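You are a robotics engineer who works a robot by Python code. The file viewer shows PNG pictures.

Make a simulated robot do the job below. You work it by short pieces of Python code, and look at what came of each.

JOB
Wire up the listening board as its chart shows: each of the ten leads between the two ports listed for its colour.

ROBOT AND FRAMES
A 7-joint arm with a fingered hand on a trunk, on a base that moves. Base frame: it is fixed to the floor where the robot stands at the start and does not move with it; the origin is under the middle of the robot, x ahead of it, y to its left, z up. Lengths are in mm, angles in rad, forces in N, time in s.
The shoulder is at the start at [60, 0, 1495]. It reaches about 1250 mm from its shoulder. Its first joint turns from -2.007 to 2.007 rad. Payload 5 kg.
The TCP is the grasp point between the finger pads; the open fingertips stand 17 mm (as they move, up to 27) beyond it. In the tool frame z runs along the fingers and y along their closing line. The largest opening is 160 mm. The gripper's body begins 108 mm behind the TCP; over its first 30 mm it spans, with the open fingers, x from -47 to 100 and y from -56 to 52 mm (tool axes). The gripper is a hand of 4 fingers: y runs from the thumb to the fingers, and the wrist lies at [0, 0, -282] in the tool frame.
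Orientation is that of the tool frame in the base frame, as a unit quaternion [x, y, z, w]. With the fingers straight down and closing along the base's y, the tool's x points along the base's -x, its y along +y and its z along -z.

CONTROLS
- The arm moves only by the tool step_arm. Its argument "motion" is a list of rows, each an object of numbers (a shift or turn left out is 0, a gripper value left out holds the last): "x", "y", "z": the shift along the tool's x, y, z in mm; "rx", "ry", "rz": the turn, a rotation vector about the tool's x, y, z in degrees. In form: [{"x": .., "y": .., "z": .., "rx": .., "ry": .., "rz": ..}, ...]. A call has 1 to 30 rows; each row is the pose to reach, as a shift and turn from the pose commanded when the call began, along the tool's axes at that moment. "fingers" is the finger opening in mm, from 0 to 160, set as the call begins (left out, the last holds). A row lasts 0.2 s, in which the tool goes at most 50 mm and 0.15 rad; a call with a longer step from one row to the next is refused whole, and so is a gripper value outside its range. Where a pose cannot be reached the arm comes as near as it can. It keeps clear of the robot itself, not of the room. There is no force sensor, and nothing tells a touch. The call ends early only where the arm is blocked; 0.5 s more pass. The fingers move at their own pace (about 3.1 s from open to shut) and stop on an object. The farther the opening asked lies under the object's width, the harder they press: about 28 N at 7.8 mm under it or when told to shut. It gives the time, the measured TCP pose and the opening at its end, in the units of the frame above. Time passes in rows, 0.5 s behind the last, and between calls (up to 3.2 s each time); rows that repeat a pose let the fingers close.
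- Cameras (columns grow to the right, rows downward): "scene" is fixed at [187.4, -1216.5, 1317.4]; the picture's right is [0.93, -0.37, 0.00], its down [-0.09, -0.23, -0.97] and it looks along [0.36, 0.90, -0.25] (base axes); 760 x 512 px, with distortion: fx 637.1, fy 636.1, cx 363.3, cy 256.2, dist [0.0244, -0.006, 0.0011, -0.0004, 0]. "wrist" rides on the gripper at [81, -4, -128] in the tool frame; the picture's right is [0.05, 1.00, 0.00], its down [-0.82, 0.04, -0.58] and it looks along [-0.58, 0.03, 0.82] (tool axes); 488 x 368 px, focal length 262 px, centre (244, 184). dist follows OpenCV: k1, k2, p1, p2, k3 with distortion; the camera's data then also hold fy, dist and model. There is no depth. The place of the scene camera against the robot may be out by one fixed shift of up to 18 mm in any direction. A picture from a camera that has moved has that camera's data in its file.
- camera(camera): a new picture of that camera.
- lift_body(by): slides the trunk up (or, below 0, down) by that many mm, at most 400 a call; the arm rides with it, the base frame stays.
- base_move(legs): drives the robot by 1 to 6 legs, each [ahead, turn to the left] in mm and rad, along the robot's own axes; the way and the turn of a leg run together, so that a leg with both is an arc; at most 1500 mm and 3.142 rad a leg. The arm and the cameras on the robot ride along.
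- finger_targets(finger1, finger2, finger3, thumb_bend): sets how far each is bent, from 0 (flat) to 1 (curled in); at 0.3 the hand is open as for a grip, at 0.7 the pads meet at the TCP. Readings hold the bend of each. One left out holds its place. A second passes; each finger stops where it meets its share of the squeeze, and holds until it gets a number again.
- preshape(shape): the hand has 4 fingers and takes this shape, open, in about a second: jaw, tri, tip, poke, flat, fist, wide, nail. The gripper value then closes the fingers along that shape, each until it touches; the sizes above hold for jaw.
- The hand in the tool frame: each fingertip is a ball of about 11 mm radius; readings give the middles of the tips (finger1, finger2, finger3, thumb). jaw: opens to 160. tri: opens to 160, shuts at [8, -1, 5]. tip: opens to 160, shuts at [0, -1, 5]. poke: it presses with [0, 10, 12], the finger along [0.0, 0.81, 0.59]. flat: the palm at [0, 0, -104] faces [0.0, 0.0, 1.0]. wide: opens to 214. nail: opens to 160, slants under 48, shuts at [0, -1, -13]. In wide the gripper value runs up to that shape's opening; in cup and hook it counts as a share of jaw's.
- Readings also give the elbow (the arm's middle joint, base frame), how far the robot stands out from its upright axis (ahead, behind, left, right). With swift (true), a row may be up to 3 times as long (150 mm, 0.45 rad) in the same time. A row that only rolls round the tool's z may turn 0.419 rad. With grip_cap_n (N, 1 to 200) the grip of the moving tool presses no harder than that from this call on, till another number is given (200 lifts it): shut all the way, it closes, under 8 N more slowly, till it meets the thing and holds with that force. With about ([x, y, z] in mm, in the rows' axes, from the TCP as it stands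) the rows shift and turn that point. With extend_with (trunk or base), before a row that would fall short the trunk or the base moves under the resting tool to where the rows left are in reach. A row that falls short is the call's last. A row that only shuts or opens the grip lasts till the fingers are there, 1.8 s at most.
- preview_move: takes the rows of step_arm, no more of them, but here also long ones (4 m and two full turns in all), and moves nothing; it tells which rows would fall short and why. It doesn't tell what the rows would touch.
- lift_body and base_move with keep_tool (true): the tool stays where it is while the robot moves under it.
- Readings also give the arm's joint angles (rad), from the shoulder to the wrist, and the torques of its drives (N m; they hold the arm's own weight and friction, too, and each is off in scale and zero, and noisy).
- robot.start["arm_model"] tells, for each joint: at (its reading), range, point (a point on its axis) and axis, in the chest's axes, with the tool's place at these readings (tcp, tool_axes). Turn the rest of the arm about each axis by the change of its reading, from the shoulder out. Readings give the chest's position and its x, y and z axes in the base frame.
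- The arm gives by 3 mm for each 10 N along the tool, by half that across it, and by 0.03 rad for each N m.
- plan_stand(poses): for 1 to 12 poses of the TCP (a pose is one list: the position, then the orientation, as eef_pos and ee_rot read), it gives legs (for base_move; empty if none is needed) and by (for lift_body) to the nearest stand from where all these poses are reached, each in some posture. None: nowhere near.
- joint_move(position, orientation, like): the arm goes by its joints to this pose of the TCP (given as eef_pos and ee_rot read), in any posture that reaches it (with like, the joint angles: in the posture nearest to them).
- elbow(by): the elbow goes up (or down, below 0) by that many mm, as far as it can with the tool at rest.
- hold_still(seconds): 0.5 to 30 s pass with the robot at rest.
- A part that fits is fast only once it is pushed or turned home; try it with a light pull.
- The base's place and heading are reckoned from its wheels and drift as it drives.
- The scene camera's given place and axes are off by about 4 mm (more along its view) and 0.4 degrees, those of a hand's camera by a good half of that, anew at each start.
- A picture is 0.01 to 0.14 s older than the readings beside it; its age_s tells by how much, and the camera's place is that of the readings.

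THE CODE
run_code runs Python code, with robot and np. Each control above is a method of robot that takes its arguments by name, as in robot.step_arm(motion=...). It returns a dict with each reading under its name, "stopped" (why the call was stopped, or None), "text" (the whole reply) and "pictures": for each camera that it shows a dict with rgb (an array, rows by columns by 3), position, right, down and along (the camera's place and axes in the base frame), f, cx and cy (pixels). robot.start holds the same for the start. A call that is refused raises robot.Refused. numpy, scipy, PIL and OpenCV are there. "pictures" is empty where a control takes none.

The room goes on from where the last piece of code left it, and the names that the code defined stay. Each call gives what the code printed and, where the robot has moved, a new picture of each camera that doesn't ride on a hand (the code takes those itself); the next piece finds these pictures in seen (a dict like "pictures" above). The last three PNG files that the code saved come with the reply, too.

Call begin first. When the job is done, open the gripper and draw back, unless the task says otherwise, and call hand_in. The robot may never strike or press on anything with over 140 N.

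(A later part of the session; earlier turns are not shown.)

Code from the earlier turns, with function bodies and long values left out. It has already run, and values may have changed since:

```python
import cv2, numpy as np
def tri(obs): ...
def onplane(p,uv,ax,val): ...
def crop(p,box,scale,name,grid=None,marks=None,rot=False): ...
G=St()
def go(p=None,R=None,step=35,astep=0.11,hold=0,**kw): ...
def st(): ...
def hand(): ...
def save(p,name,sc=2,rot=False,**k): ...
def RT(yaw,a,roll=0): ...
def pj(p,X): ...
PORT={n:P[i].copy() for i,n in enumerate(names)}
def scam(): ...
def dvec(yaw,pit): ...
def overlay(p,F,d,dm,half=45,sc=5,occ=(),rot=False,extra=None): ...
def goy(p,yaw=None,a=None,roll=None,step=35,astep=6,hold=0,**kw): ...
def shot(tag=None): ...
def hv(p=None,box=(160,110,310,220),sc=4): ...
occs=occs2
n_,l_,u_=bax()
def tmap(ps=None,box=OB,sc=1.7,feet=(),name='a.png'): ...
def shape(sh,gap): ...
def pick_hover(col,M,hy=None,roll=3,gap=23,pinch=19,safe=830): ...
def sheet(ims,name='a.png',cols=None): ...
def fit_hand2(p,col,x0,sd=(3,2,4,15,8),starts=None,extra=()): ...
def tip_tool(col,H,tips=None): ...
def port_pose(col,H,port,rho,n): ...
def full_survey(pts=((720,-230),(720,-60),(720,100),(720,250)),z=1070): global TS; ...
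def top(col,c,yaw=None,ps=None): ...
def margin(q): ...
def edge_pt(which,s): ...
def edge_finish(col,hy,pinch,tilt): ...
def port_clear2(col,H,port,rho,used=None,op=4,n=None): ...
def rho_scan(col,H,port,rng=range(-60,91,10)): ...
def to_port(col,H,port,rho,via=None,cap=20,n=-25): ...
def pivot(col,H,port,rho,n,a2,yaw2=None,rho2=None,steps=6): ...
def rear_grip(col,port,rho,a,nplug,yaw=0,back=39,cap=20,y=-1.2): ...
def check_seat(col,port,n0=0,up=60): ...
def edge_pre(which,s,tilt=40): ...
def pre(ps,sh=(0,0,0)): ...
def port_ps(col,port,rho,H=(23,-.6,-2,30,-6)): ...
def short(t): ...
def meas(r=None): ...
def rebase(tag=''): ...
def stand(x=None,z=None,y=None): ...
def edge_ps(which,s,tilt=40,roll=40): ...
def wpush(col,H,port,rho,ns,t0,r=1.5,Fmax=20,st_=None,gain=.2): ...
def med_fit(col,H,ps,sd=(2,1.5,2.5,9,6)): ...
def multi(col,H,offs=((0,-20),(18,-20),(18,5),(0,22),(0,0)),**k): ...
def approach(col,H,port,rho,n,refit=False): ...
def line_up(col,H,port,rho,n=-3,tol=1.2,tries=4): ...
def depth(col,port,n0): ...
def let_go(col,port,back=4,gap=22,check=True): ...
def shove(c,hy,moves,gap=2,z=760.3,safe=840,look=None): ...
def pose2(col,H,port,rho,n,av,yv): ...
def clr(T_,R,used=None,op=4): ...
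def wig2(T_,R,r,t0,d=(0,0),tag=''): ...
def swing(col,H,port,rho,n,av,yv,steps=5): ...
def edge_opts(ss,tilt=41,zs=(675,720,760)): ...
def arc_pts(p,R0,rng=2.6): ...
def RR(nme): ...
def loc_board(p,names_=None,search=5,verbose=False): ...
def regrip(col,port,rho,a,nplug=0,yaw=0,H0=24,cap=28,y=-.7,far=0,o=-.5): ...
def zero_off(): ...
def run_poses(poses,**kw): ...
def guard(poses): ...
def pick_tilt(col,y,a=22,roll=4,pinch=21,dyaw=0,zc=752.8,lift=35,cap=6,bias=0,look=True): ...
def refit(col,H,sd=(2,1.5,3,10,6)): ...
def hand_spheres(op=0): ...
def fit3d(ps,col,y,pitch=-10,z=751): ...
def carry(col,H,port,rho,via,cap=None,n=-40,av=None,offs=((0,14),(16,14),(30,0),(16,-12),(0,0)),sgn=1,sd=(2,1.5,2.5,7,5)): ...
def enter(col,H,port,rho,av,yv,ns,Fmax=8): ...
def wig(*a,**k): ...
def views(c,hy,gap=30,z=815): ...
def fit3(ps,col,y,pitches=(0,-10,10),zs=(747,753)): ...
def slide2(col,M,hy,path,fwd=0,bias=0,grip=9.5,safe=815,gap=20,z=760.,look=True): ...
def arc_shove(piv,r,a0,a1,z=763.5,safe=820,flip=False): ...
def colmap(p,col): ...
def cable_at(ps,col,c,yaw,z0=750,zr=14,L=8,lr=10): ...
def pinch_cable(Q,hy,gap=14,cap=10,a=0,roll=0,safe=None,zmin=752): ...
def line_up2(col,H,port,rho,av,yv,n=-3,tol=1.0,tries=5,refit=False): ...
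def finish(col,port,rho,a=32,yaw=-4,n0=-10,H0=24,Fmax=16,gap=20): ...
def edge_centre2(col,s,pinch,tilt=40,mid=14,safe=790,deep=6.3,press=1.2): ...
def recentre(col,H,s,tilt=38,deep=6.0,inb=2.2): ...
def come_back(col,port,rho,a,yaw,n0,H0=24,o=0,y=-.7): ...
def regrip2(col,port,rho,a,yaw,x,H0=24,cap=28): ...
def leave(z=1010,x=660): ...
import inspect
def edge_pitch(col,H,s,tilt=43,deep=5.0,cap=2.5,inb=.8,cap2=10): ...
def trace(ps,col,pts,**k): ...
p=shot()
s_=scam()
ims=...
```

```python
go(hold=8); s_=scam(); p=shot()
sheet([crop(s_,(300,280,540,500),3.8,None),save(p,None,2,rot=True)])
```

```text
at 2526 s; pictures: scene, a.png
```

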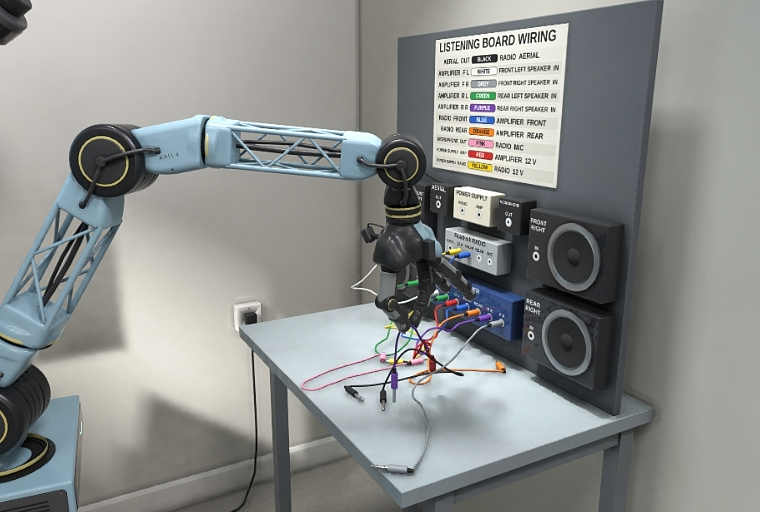

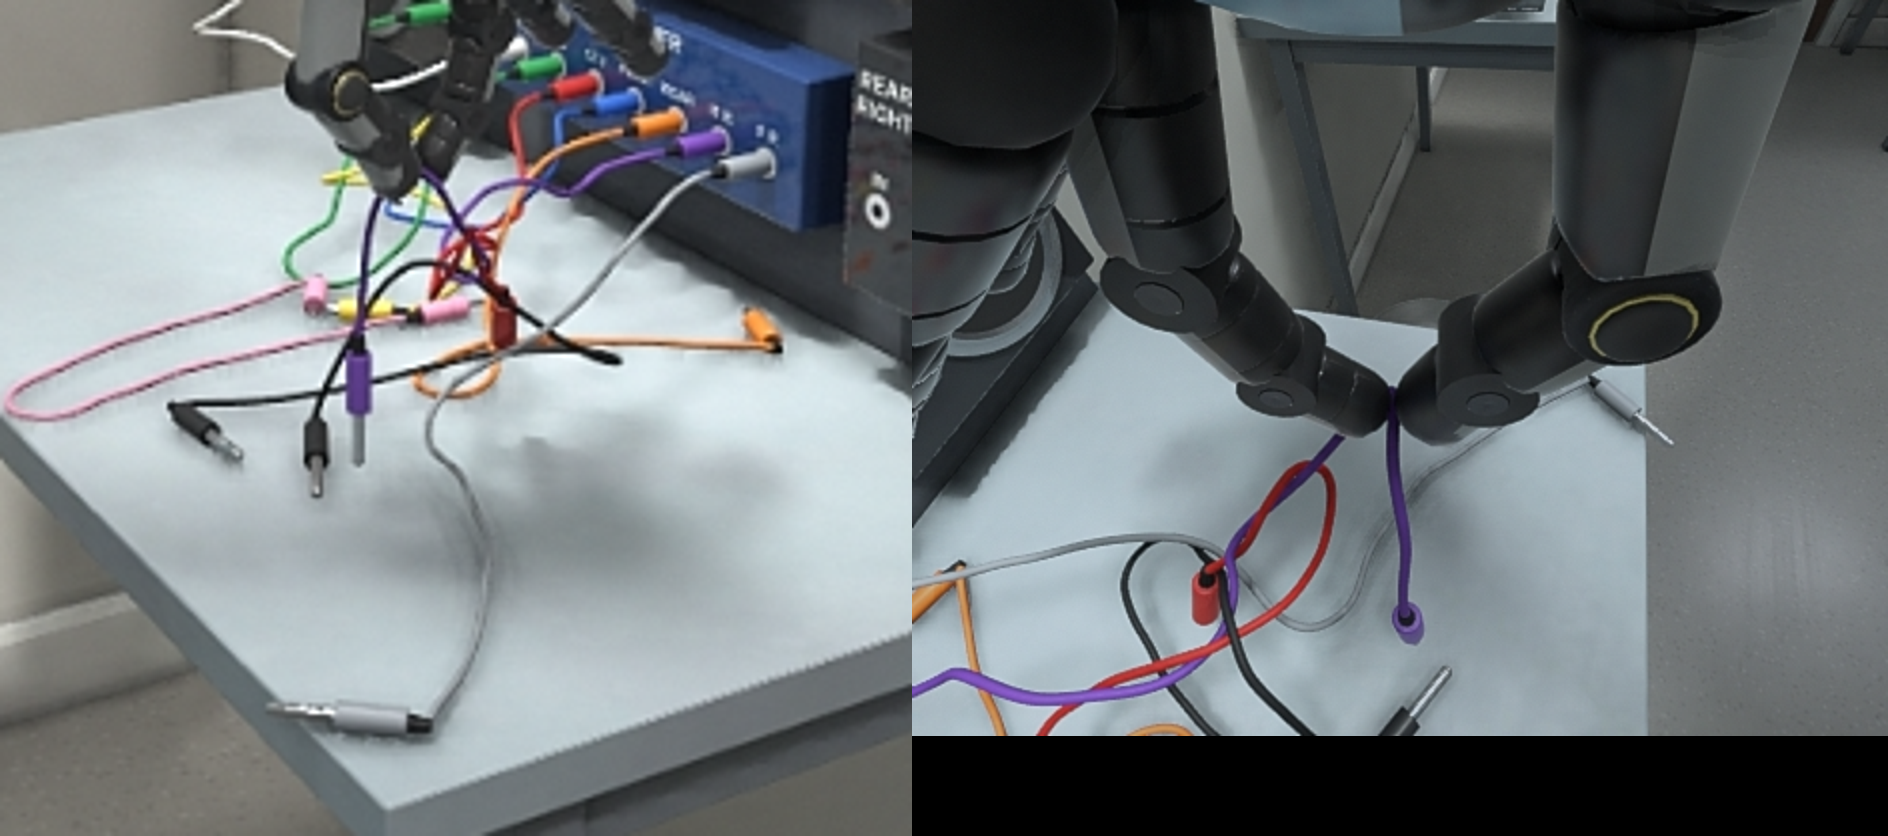

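```python
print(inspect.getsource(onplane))
def wp(p,X,Y,sc,z=744,x0=0):
    u=487-((X-x0)/sc-.5); v=367-(Y/sc-.5); return onplane(p,(u,v),z)
for nm,X,Y in (('KR tip',1447,670),('KR front',1410,715),('grey a',1310,628),('grey b',1360,570),('grey c',1420,475),('grey tail',1592,381),('grey tip',1672,443),('edge',1646,600)):
    print(nm,np.round(wp(p,X,Y,2,x0=912)))
print(np.round(tri([(p,(487-(1410-912)/2,367-642/2)),(s_,(300+359/3.8,280+465/3.8))])[0] if False else 0))
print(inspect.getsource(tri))
```

```text
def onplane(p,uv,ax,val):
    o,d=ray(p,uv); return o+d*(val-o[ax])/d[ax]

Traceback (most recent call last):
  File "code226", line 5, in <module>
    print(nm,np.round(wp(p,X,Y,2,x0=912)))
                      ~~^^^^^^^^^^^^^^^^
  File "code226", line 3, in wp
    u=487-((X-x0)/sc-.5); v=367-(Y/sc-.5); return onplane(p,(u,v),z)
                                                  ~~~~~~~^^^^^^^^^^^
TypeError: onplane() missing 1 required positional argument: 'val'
at 2526 s; pictures: none, as the robot has not moved
```

```python
def wp(p,X,Y,sc,z=744,x0=0,y0=0):
    u=487-((X-x0)/sc-.5); v=367-((Y-y0)/sc-.5); return onplane(p,(u,v),2,z)
for nm,X,Y in (('KR tip',1447,670),('KR front',1410,715),('grey a',1310,628),('grey b',1360,570),('grey c',1420,475),('grey tail',1592,381),('grey tip',1672,443),('edge',1646,600)):
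    print(nm,np.round(wp(p,X,Y,2,x0=912)))
print(tri([(p,(487-(1410-912)/2,367-642/2)),(s_,(300+359/3.8,280+465/3.8))]))
```

```text
KR tip [ 612. -212.  744.]
KR front [ 623. -186.  744.]
grey a [ 689. -205.  744.]
grey b [ 675. -242.  744.]
grey c [ 662. -310.  744.]
grey tail [ 571. -415.  744.]
grey tip [ 516. -382.  744.]
edge [ 521. -281.  744.]
(array([ 632.73, -215.74,  756.71]), [0.5, 0.5])
at 2526 s; pictures: none, as the robot has not moved
```

```python
ims=[]
for P,yw in (([630,-262,940],-15),([605,-275,935],35)):
    goy(P,yw,0,0,step=6,astep=3,hold=6); ims+= [save(shot(),None,1.3,rot=True),crop(scam(),(310,290,520,490),2.4,None)]
sheet([ims[i] for i in (0,1,2,3)],cols=2); hand()
```

```text
fingers gap 128.8 bend [0.0, 0.7, 0.01, 0.7] tips [[30.1, 125.4, -16.3], [0.0, 11.1, 6.8], [-29.9, 125.6, -16.0], [0.0, -13.6, 4.6]]
at 2537 s; pictures: scene, a.png
```

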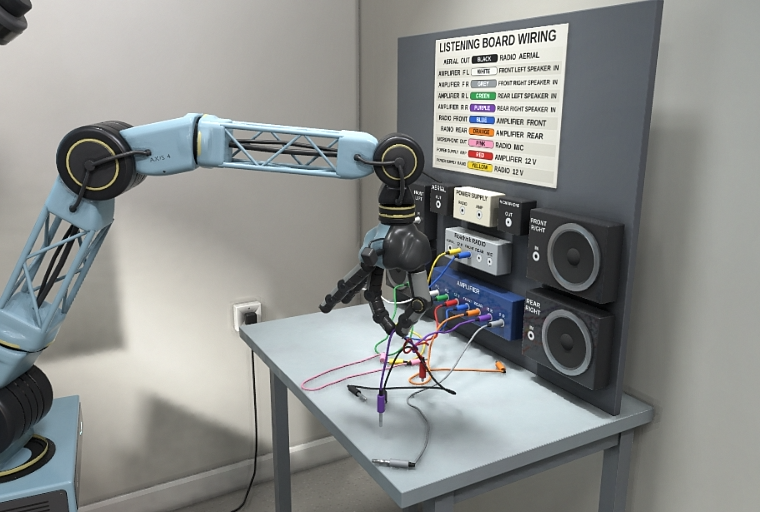

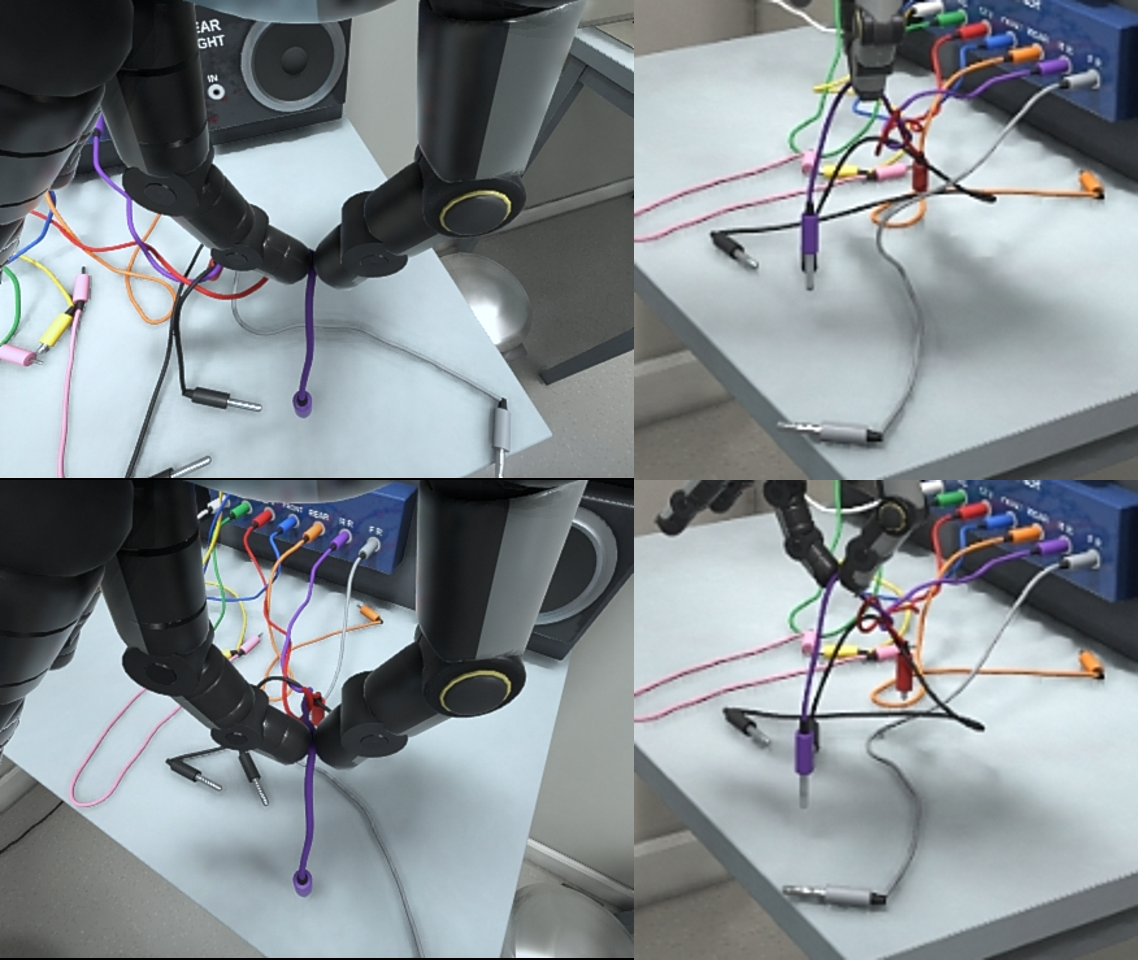

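```python
ims=[]; d=dvec(48,0)
P0=np.array([605,-275,0.])
for k,(s_d,z) in enumerate(((0,916),(20,900),(42,875),(62,845),(78,815),(90,790))):
    goy(P0+d*s_d+[0,0,z],step=6,hold=2)
    if k in (1,3,5): ims+= [save(shot(),None,1.1,rot=True),crop(scam(),(310,310,520,490),2.4,None)]
sheet([ims[i] for i in (0,2,4,1,3,5)],cols=3)
```

```text
at 2547 s; pictures: scene, a.png
```

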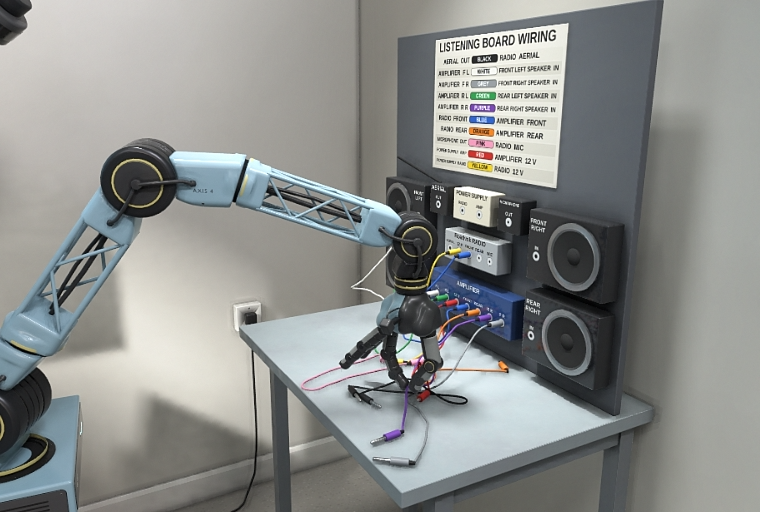

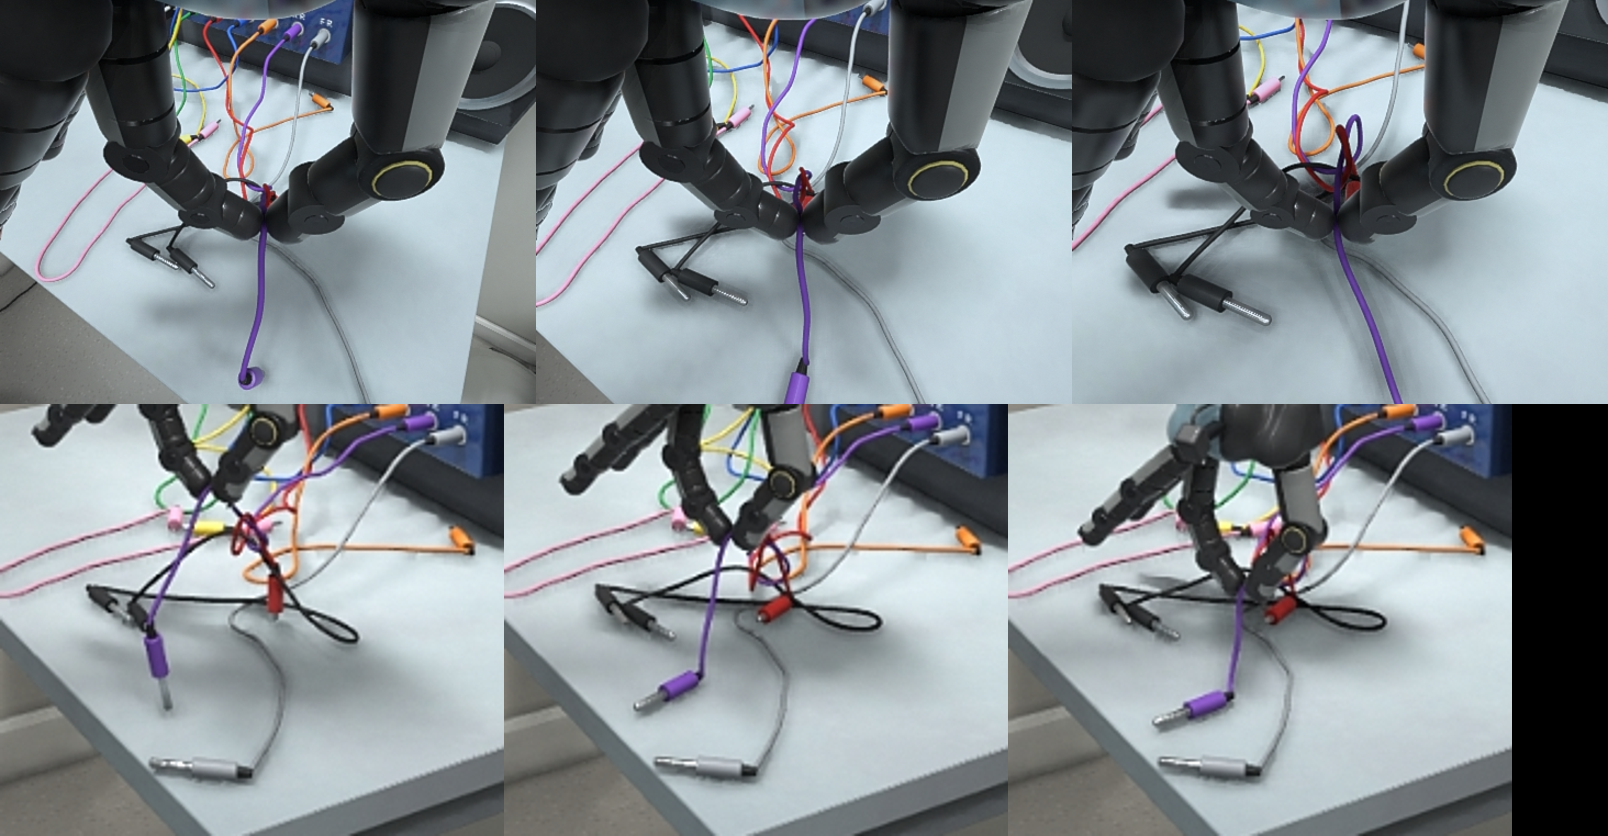

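```python
goy(P0+d*102+[0,0,775],step=5,hold=1); go(fingers=22,grip_cap_n=200,hold=3); go(G.p+[0,0,60],step=10); goy([660,-180,930],step=20)
full_survey(pts=((690,-320),(720,-190),(720,-60),(720,90))); tmap()
crop(scam(),(290,270,540,490),3.6,'b.png')
```

```text
at 2570 s; pictures: scene, a.png, b.png
```

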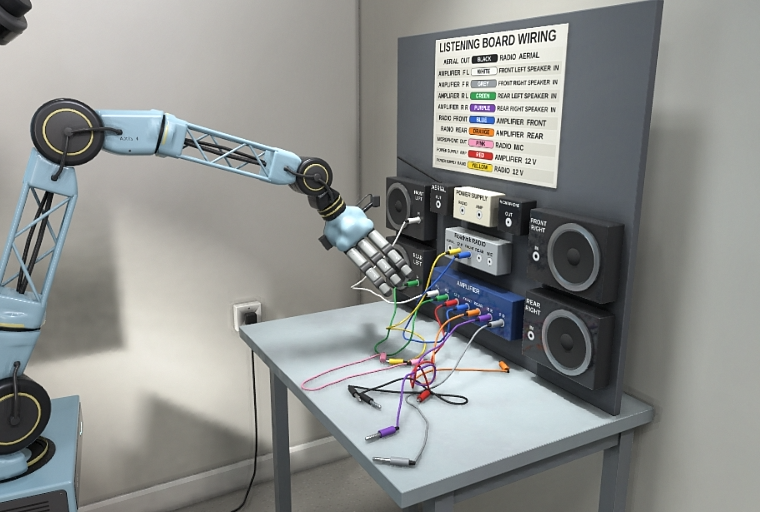

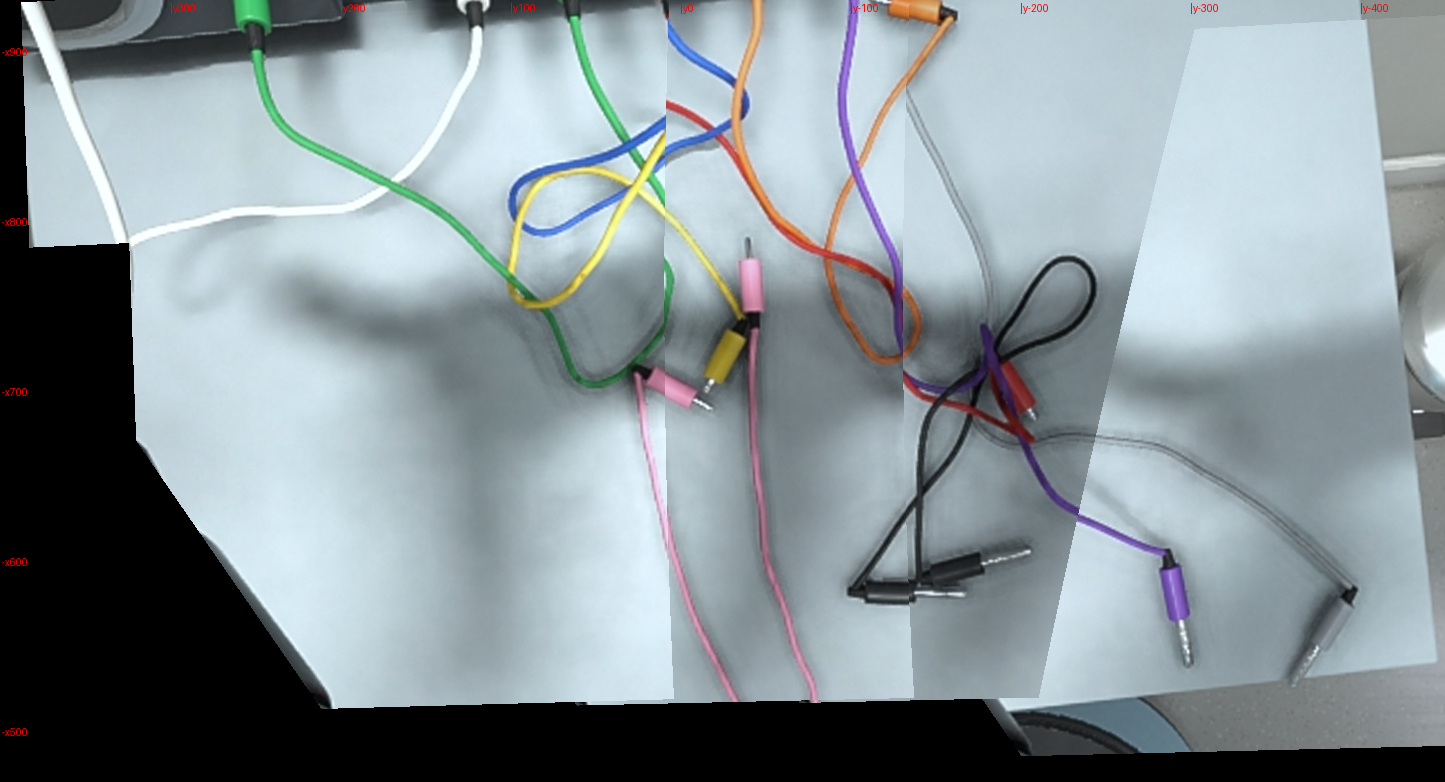

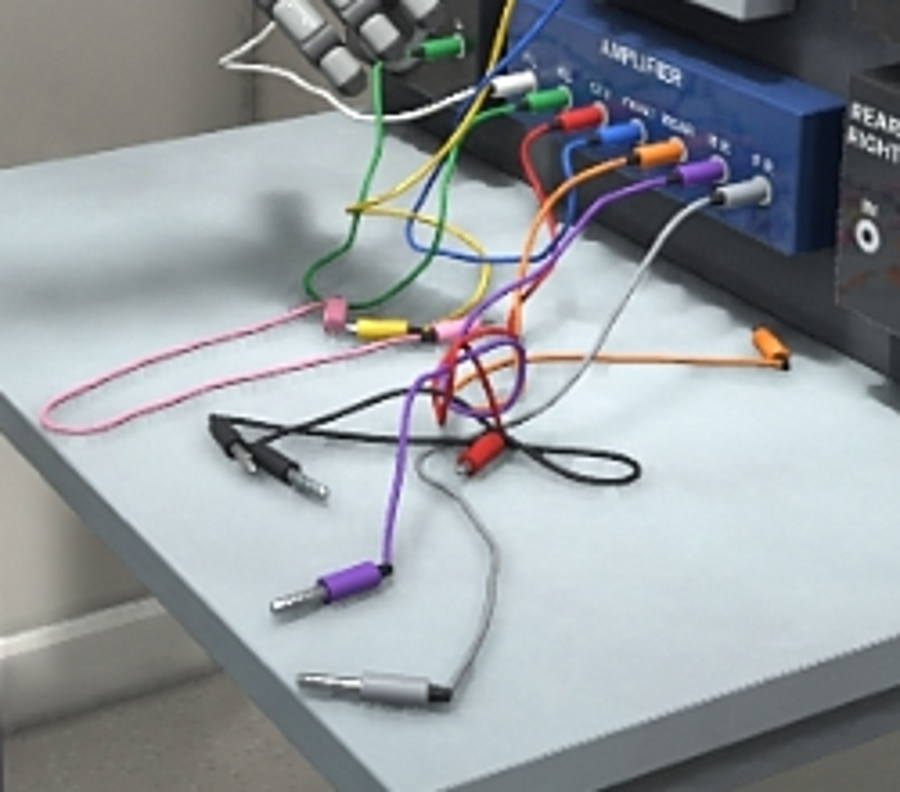

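```python
G.mode='nail'
Pb=top('purple',(582,-291),-170)
goy([640,-270,900],-170,0,0); shape('nail',23)
R=RT(Pb[2],24,4); T_=np.r_[Pb[:2],753]-R.apply([0,-1.5,-13])
print(pre([(T_+[0,0,60],RT(Pb[2],12,4)),(T_,R)]))
z0=G.last['chest position'][2]
Hh=(22,-1.5,7,20,0); T2,R2=port_pose('purple',Hh,'sRR',38,30)
path=[(np.array([620,-290,830.]),RT(-120,15,5)),(np.array([680,-290,840.]),RT(-60,18,15)),(T2-n_*120,RT(-10,20,30)),(T2-n_*60,R2),(T2,R2)]
for dz in (0,-40,-80):
    for dx in (0,60): print(dz,dx,short(pre(path,(-dx,0,-dz))))
```

```text
purple [ 582.93 -290.78 -169.81] 1.22
ok
0 0 5S
0 60 ok
-40 0 5S
-40 60 ok
-80 0 4,5S
-80 60 5S
at 2577 s; pictures: scene
```

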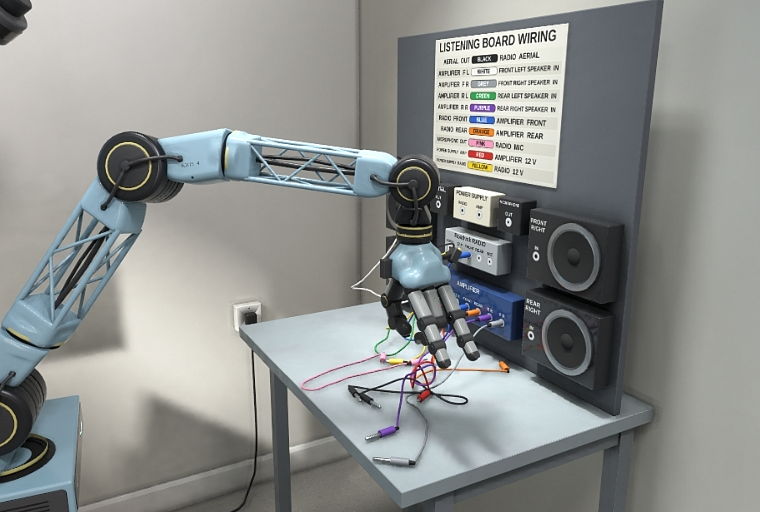

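```python
stand(x=-18); st(); print(G.last['robot x, y, heading'],G.last['chest position'])
y,s,im,p=pick_hover('purple',Pb,pinch=20,safe=840); sheet([im,save(p,None,1.4,rot=True)])
```

```text
base kept to [ 1.7 -0.  -0.5] [ 0.13 -0.22 -0.24] [-17.9, 0.8, 0.001] 780.3 None
t 2579.7 pos [ 641.4 -270.6  899.2] err [-0.38 -0.22  0.13] rerr(deg) [ 0.13 -0.22 -0.24] gap 23.5 q [0.103, 0.344, -0.433, 1.471, 0.15, 1.354, 0.857]
[-17.9, 0.8, 0.001] [-20.3, -0.1, 780.3]
hover purple [ 582.45 -290.9  -168.5 ] 0.86 moved [-0.48 -0.11]
at 2584 s; pictures: scene, a.png
```

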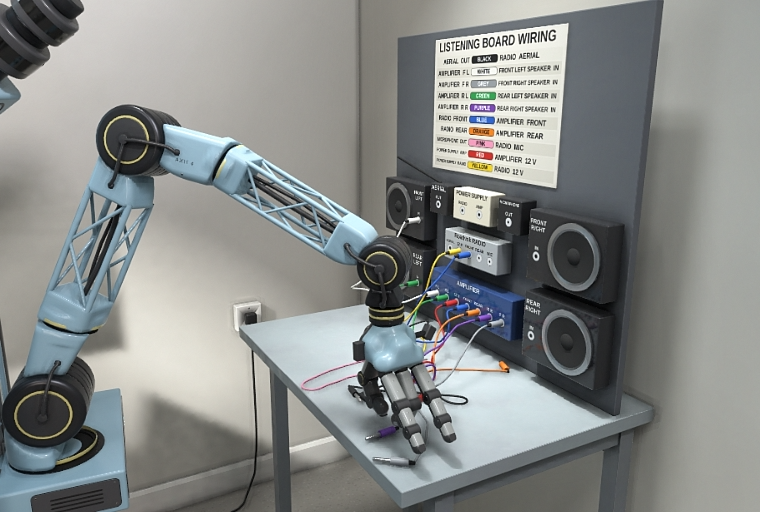

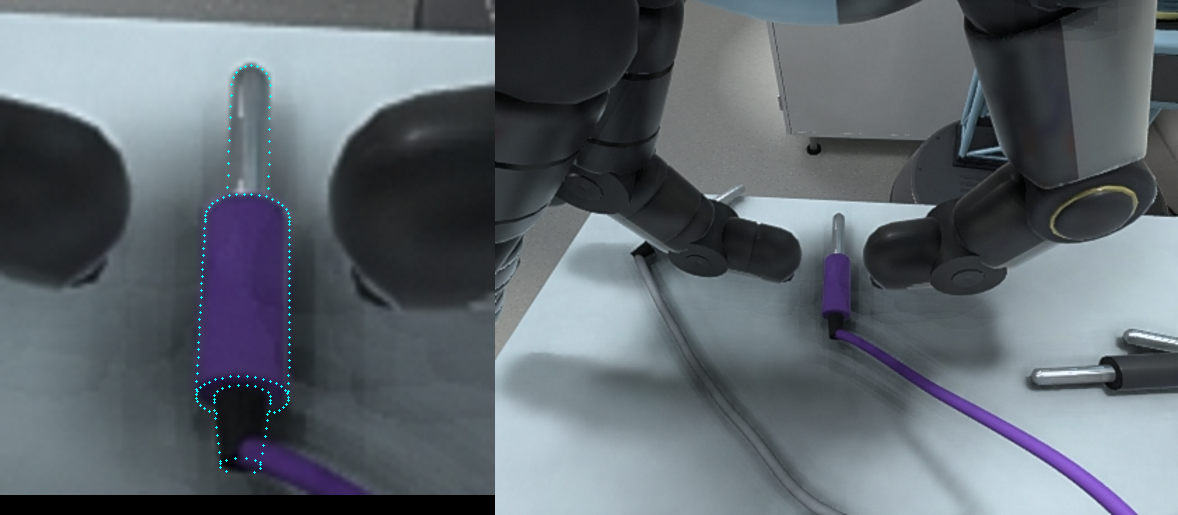

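```python
H,ims=pick_tilt('purple',y,a=22,pinch=19); sheet(ims)
```

```text
hover purple [ 583.8  -290.01 -168.76] 1.22 moved [1.35 0.89]
down [-0.62  0.99  0.82] [ 0. -1. -4.]
nail gap 4.3 bend [0.15, 0.74, 0.15, 0.58] tips [[30.0, 110.2, -3.4], [-0.4, 10.1, -12.1], [-29.4, 108.5, -2.9], [-0.2, -17.6, -15.4]]
inhand [20.79 -2.18 13.24 12.92 -0.93] 1.08 | alt [(np.float64(0.94), [20.6, -2.3, 11.3, 25.4, -1.0])]
at 2592 s; pictures: scene, a.png
```

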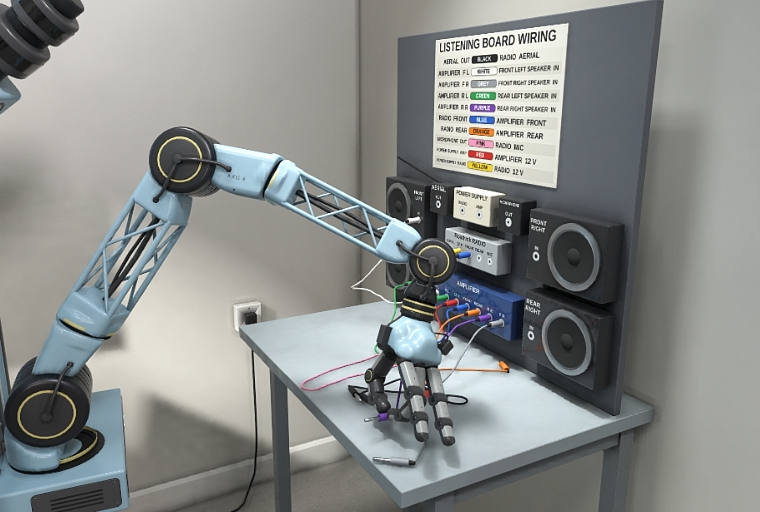

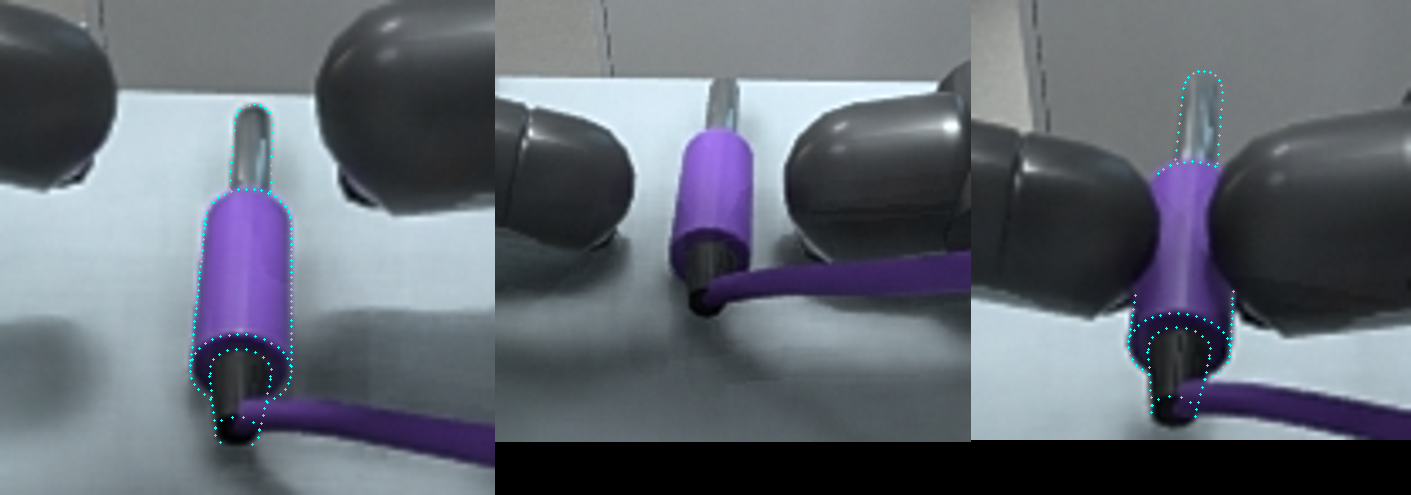

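```python
H=np.array([19,-2.2,10.5,13,-1.])
for n in (5,17):
    print(n,[(r,clr(*port_pose('purple',H,'sRR',r,n))) for r in (20,30,35,40,50)])
ims=[]
for v in (([610,-295,815],-140,14,4),([650,-300,835],-80,12,8),([710,-290,845],-25,12,20)):
    goy(*v,step=10,astep=4); ims.append(save(shot(),None,1.1,rot=True))
sheet(ims)
```

```text
5 [(20, (5.7, 4, 39.9)), (30, (6.3, 4, 52.9)), (35, (8.3, 4, 56.8)), (40, (7.7, 4, 60.7)), (50, (2.4, 4, 68.5))]
17 [(20, (-6.3, 4, 39.9)), (30, (-4.5, 4, 51.2)), (35, (-3.5, 4, 55.2)), (40, (-2.0, 4, 59.2)), (50, (-8.3, 4, 67.2))]
at 2602 s; pictures: scene, a.png
```

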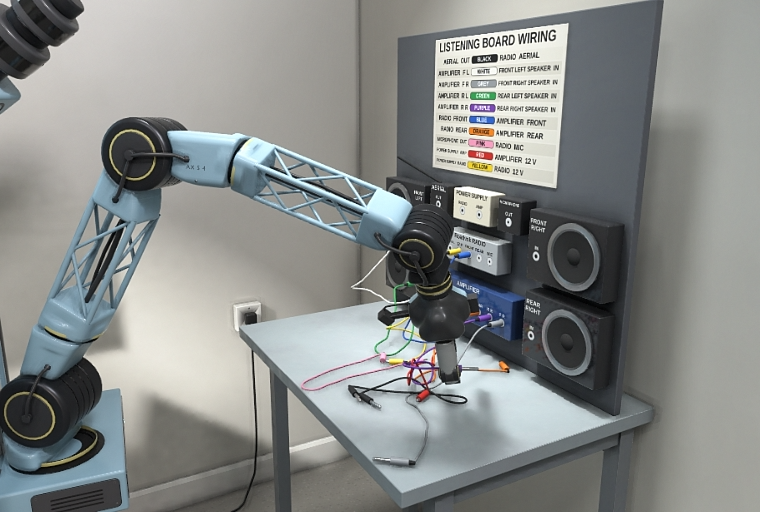

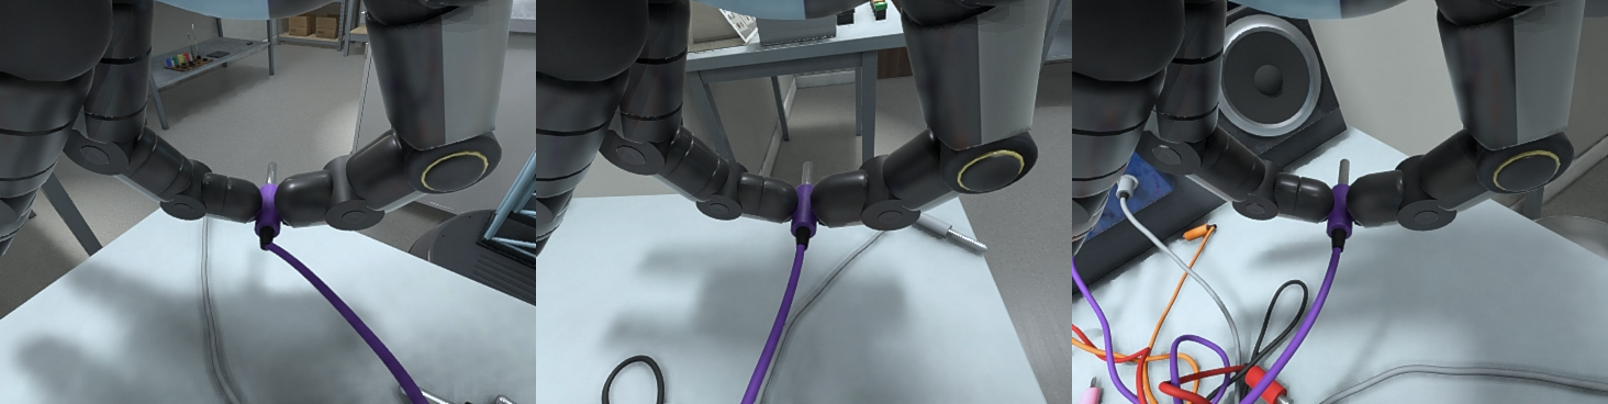

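```python
rho=39
goy([780,-255,845],0,15,32,step=10,astep=4)
H,ims=carry('purple',H,'sRR',rho,[],n=-35,av=17,offs=((0,14),(16,14),(26,0),(14,-10),(0,0)),sd=(2.5,1.5,.8,7,5))
p=shot(); pm,Rm,_,_=loc_board(p,verbose=True); tp,dt=tip_tool('purple',H); Xt=pm+Rm.apply(tp); s_=scam()
uv=pj(s_,PORT['sRR']).ravel(); print(uv,pj(s_,Xt))
sheet(ims+[crop(s_,(uv[0]-55,uv[1]-35,uv[0]+20,uv[1]+35),8,None,marks=np.vstack([pj(s_,Xt).ravel(),uv,pj(s_,PORT['aFR']).ravel()]))])
```

```text
t 2607.0 pos [ 853.2 -220.   846.2] err [-2.35 -0.74  2.76] rerr(deg) [ 0.15 -0.43 -0.05] gap 129.1 q [0.459, 0.801, -0.068, 0.958, 0.78, 1.548, -2.19]
inhand [16.63 -2.07 10.83 10.18  0.13] 0.78 | alt [(np.float64(0.66), [18.7, -2.1, 10.5, 16.0, 0.1])]
loc {'aR': 28, 'aRR': 32, 'sRR': 48} [ 0.78 -0.12  1.09] [ 0.06 -0.04 -0.07] mad 0.11
[530.41 335.11] [518.98 336.17]
at 2611 s; pictures: scene, a.png
```

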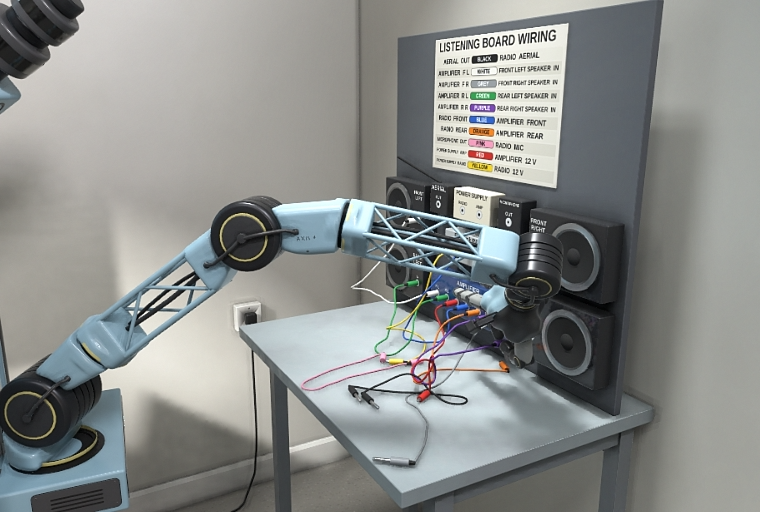

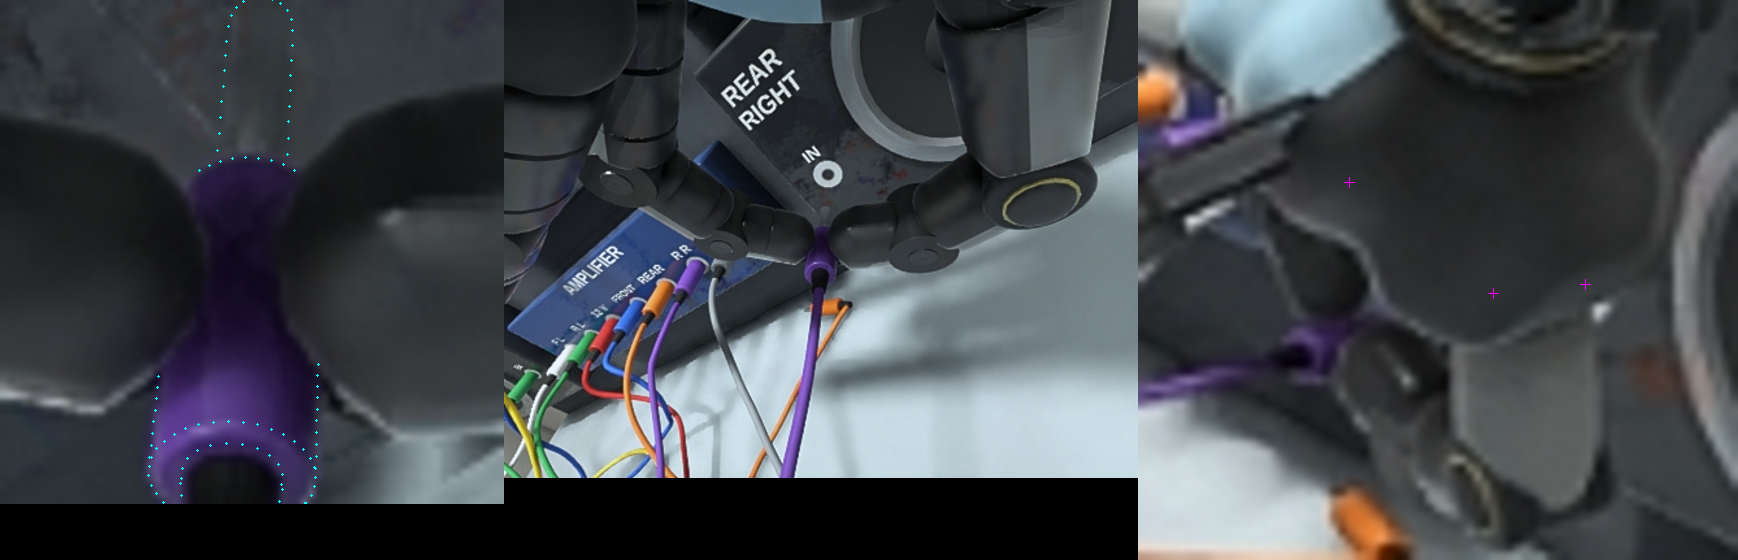

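```python
for av in (11,14,17,20):
    hh=H.copy(); hh[3]=av
    print(av,[(n,clr(*port_pose('purple',hh,'sRR',rho,n))[:2]) for n in (6,12,17)])
av=15; yv=0
H,tb,im=line_up2('purple',H,'sRR',rho,av,yv,n=-4); sheet([im,hv(box=(200,130,290,260),sc=5)])
```

```text
11 [(6, (0.8, 4)), (12, (-4.7, 4)), (17, (-8.7, 4))]
14 [(6, (7.2, 4)), (12, (2.1, 4)), (17, (-2.7, 4))]
17 [(6, (12.9, 4)), (12, (7.8, 4)), (17, (4.0, 4))]
20 [(6, (15.5, 3)), (12, (10.4, 3)), (17, (6.5, 3))]
loc {'aF': 18, 'aR': 24, 'aRR': 35, 'sRR': 48} [ 0.25 -0.85  0.23] [ 0.04  0.01 -0.1 ] mad 0.09
tip n,l,u [-10.38  -3.13   1.72] dir deg [-3.11  4.37] hand off [-0.8  -1.72  2.66]
loc {'aF': 14, 'aFR': 13, 'aR': 25, 'aRR': 36, 'sRR': 48} [ 0.88 -1.27 -0.17] [ 0.11  0.03 -0.07] mad 0.11
tip n,l,u [-4.19 -0.31  1.11] dir deg [-3.08  4.36] hand off [-0.91 -1.92  3.37]
loc {'aF': 22, 'aFR': 13, 'aR': 25, 'aRR': 32, 'sRR': 48} [-0.23 -0.52  1.39] [ 0.02 -0.03 -0.06] mad 0.09
tip n,l,u [-3.51  0.58  0.92] dir deg [-3.07  4.41] hand off [-0.45 -1.18  3.84]
at 2614 s; pictures: scene, a.png
```

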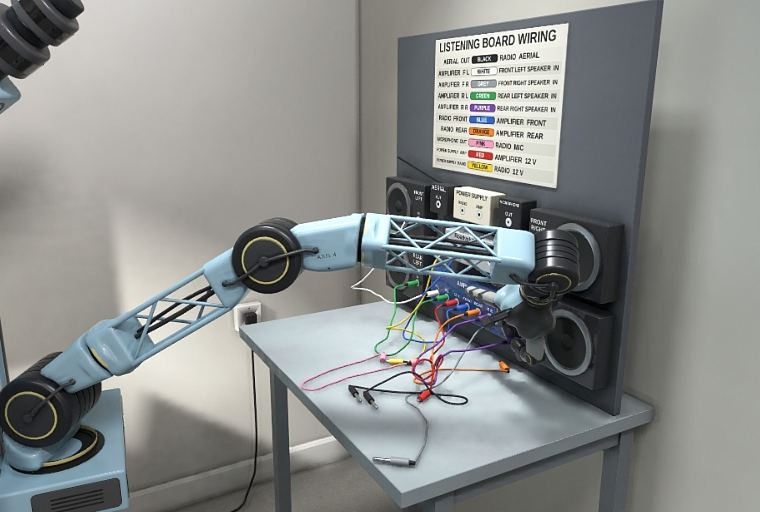

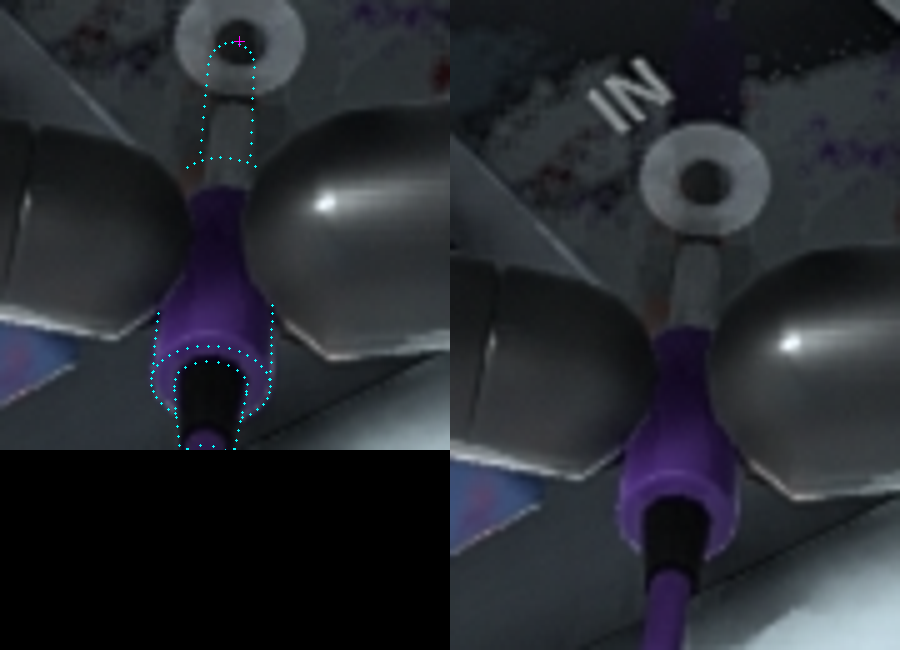

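```python
bx=(200,130,290,250)
i0=hv(box=bx,sc=5); go(G.p-n_*5,step=3,hold=2); i1=hv(box=bx,sc=5); go(G.p-n_*10,step=4,hold=2); p=shot(); i2=hv(p,box=bx,sc=5); hand()
H2,s,m=fit_hand2(p,'purple',[15,-2,10,18,0],sd=(3,1.5,.8,8,4))
sheet([i0,i1,i2,overlay(p,*m,half=50,sc=5,occ=occs(p),rot=True)])
```

```text
fingers gap 129.1 bend [0.01, 0.74, 0.01, 0.58] tips [[30.4, 124.5, -13.8], [-0.4, 10.1, -12.1], [-29.8, 125.9, -15.5], [-0.2, -17.6, -15.4]]
inhand [15.94 -2.41 10.64 22.2  -0.28] 0.87 | alt [(np.float64(0.75), [16.8, -2.4, 9.9, 11.6, -0.8])]
at 2616 s; pictures: scene, a.png
```

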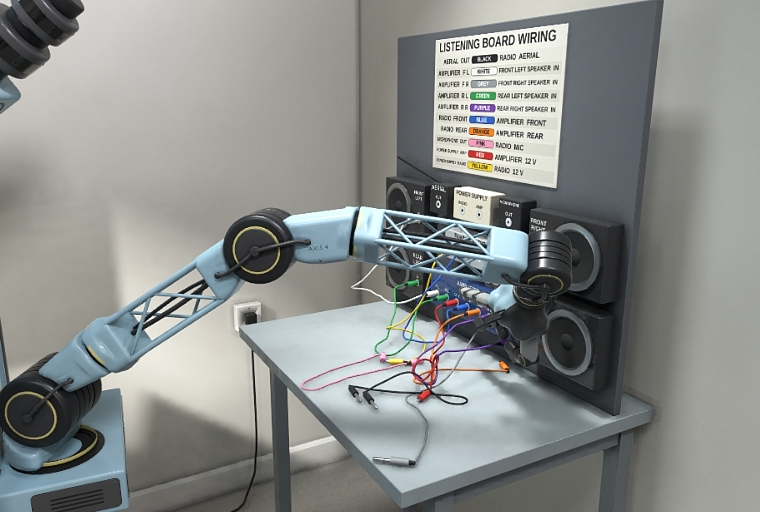

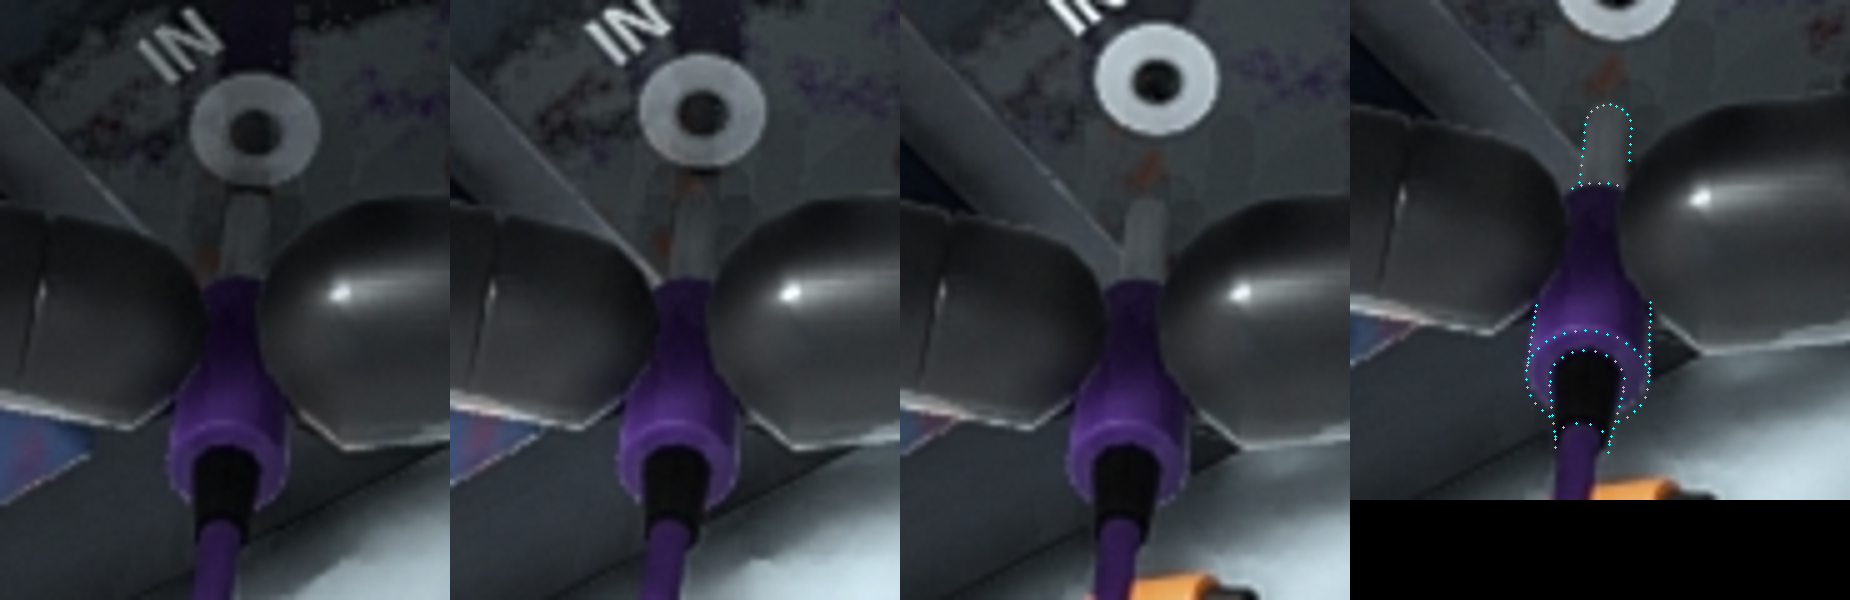

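```python
H=H2; av=22; yv=0
H,tb,im=line_up2('purple',H,'sRR',rho,av,yv,n=-4,tol=.8); sheet([im,hv(box=bx,sc=5)])
```

```text
loc {'aF': 20, 'aFR': 37, 'aR': 24, 'aRR': 33, 'sRR': 43} [ 0.37 -0.53  0.16] [-0.03 -0.01 -0.13] mad 0.08
tip n,l,u [-10.78  -1.01  -0.05] dir deg [-0.23  0.06] hand off [-1.11 -2.17  3.53]
loc {'aF': 20, 'aFR': 37, 'aR': 25, 'aRR': 33, 'sRR': 40} [ 0.71 -0.4   0.78] [-0.06 -0.04 -0.09] mad 0.1
tip n,l,u [-2.97  0.08 -0.51] dir deg [-0.19  0.08] hand off [-0.09 -1.91  2.74]
at 2619 s; pictures: scene, a.png
```

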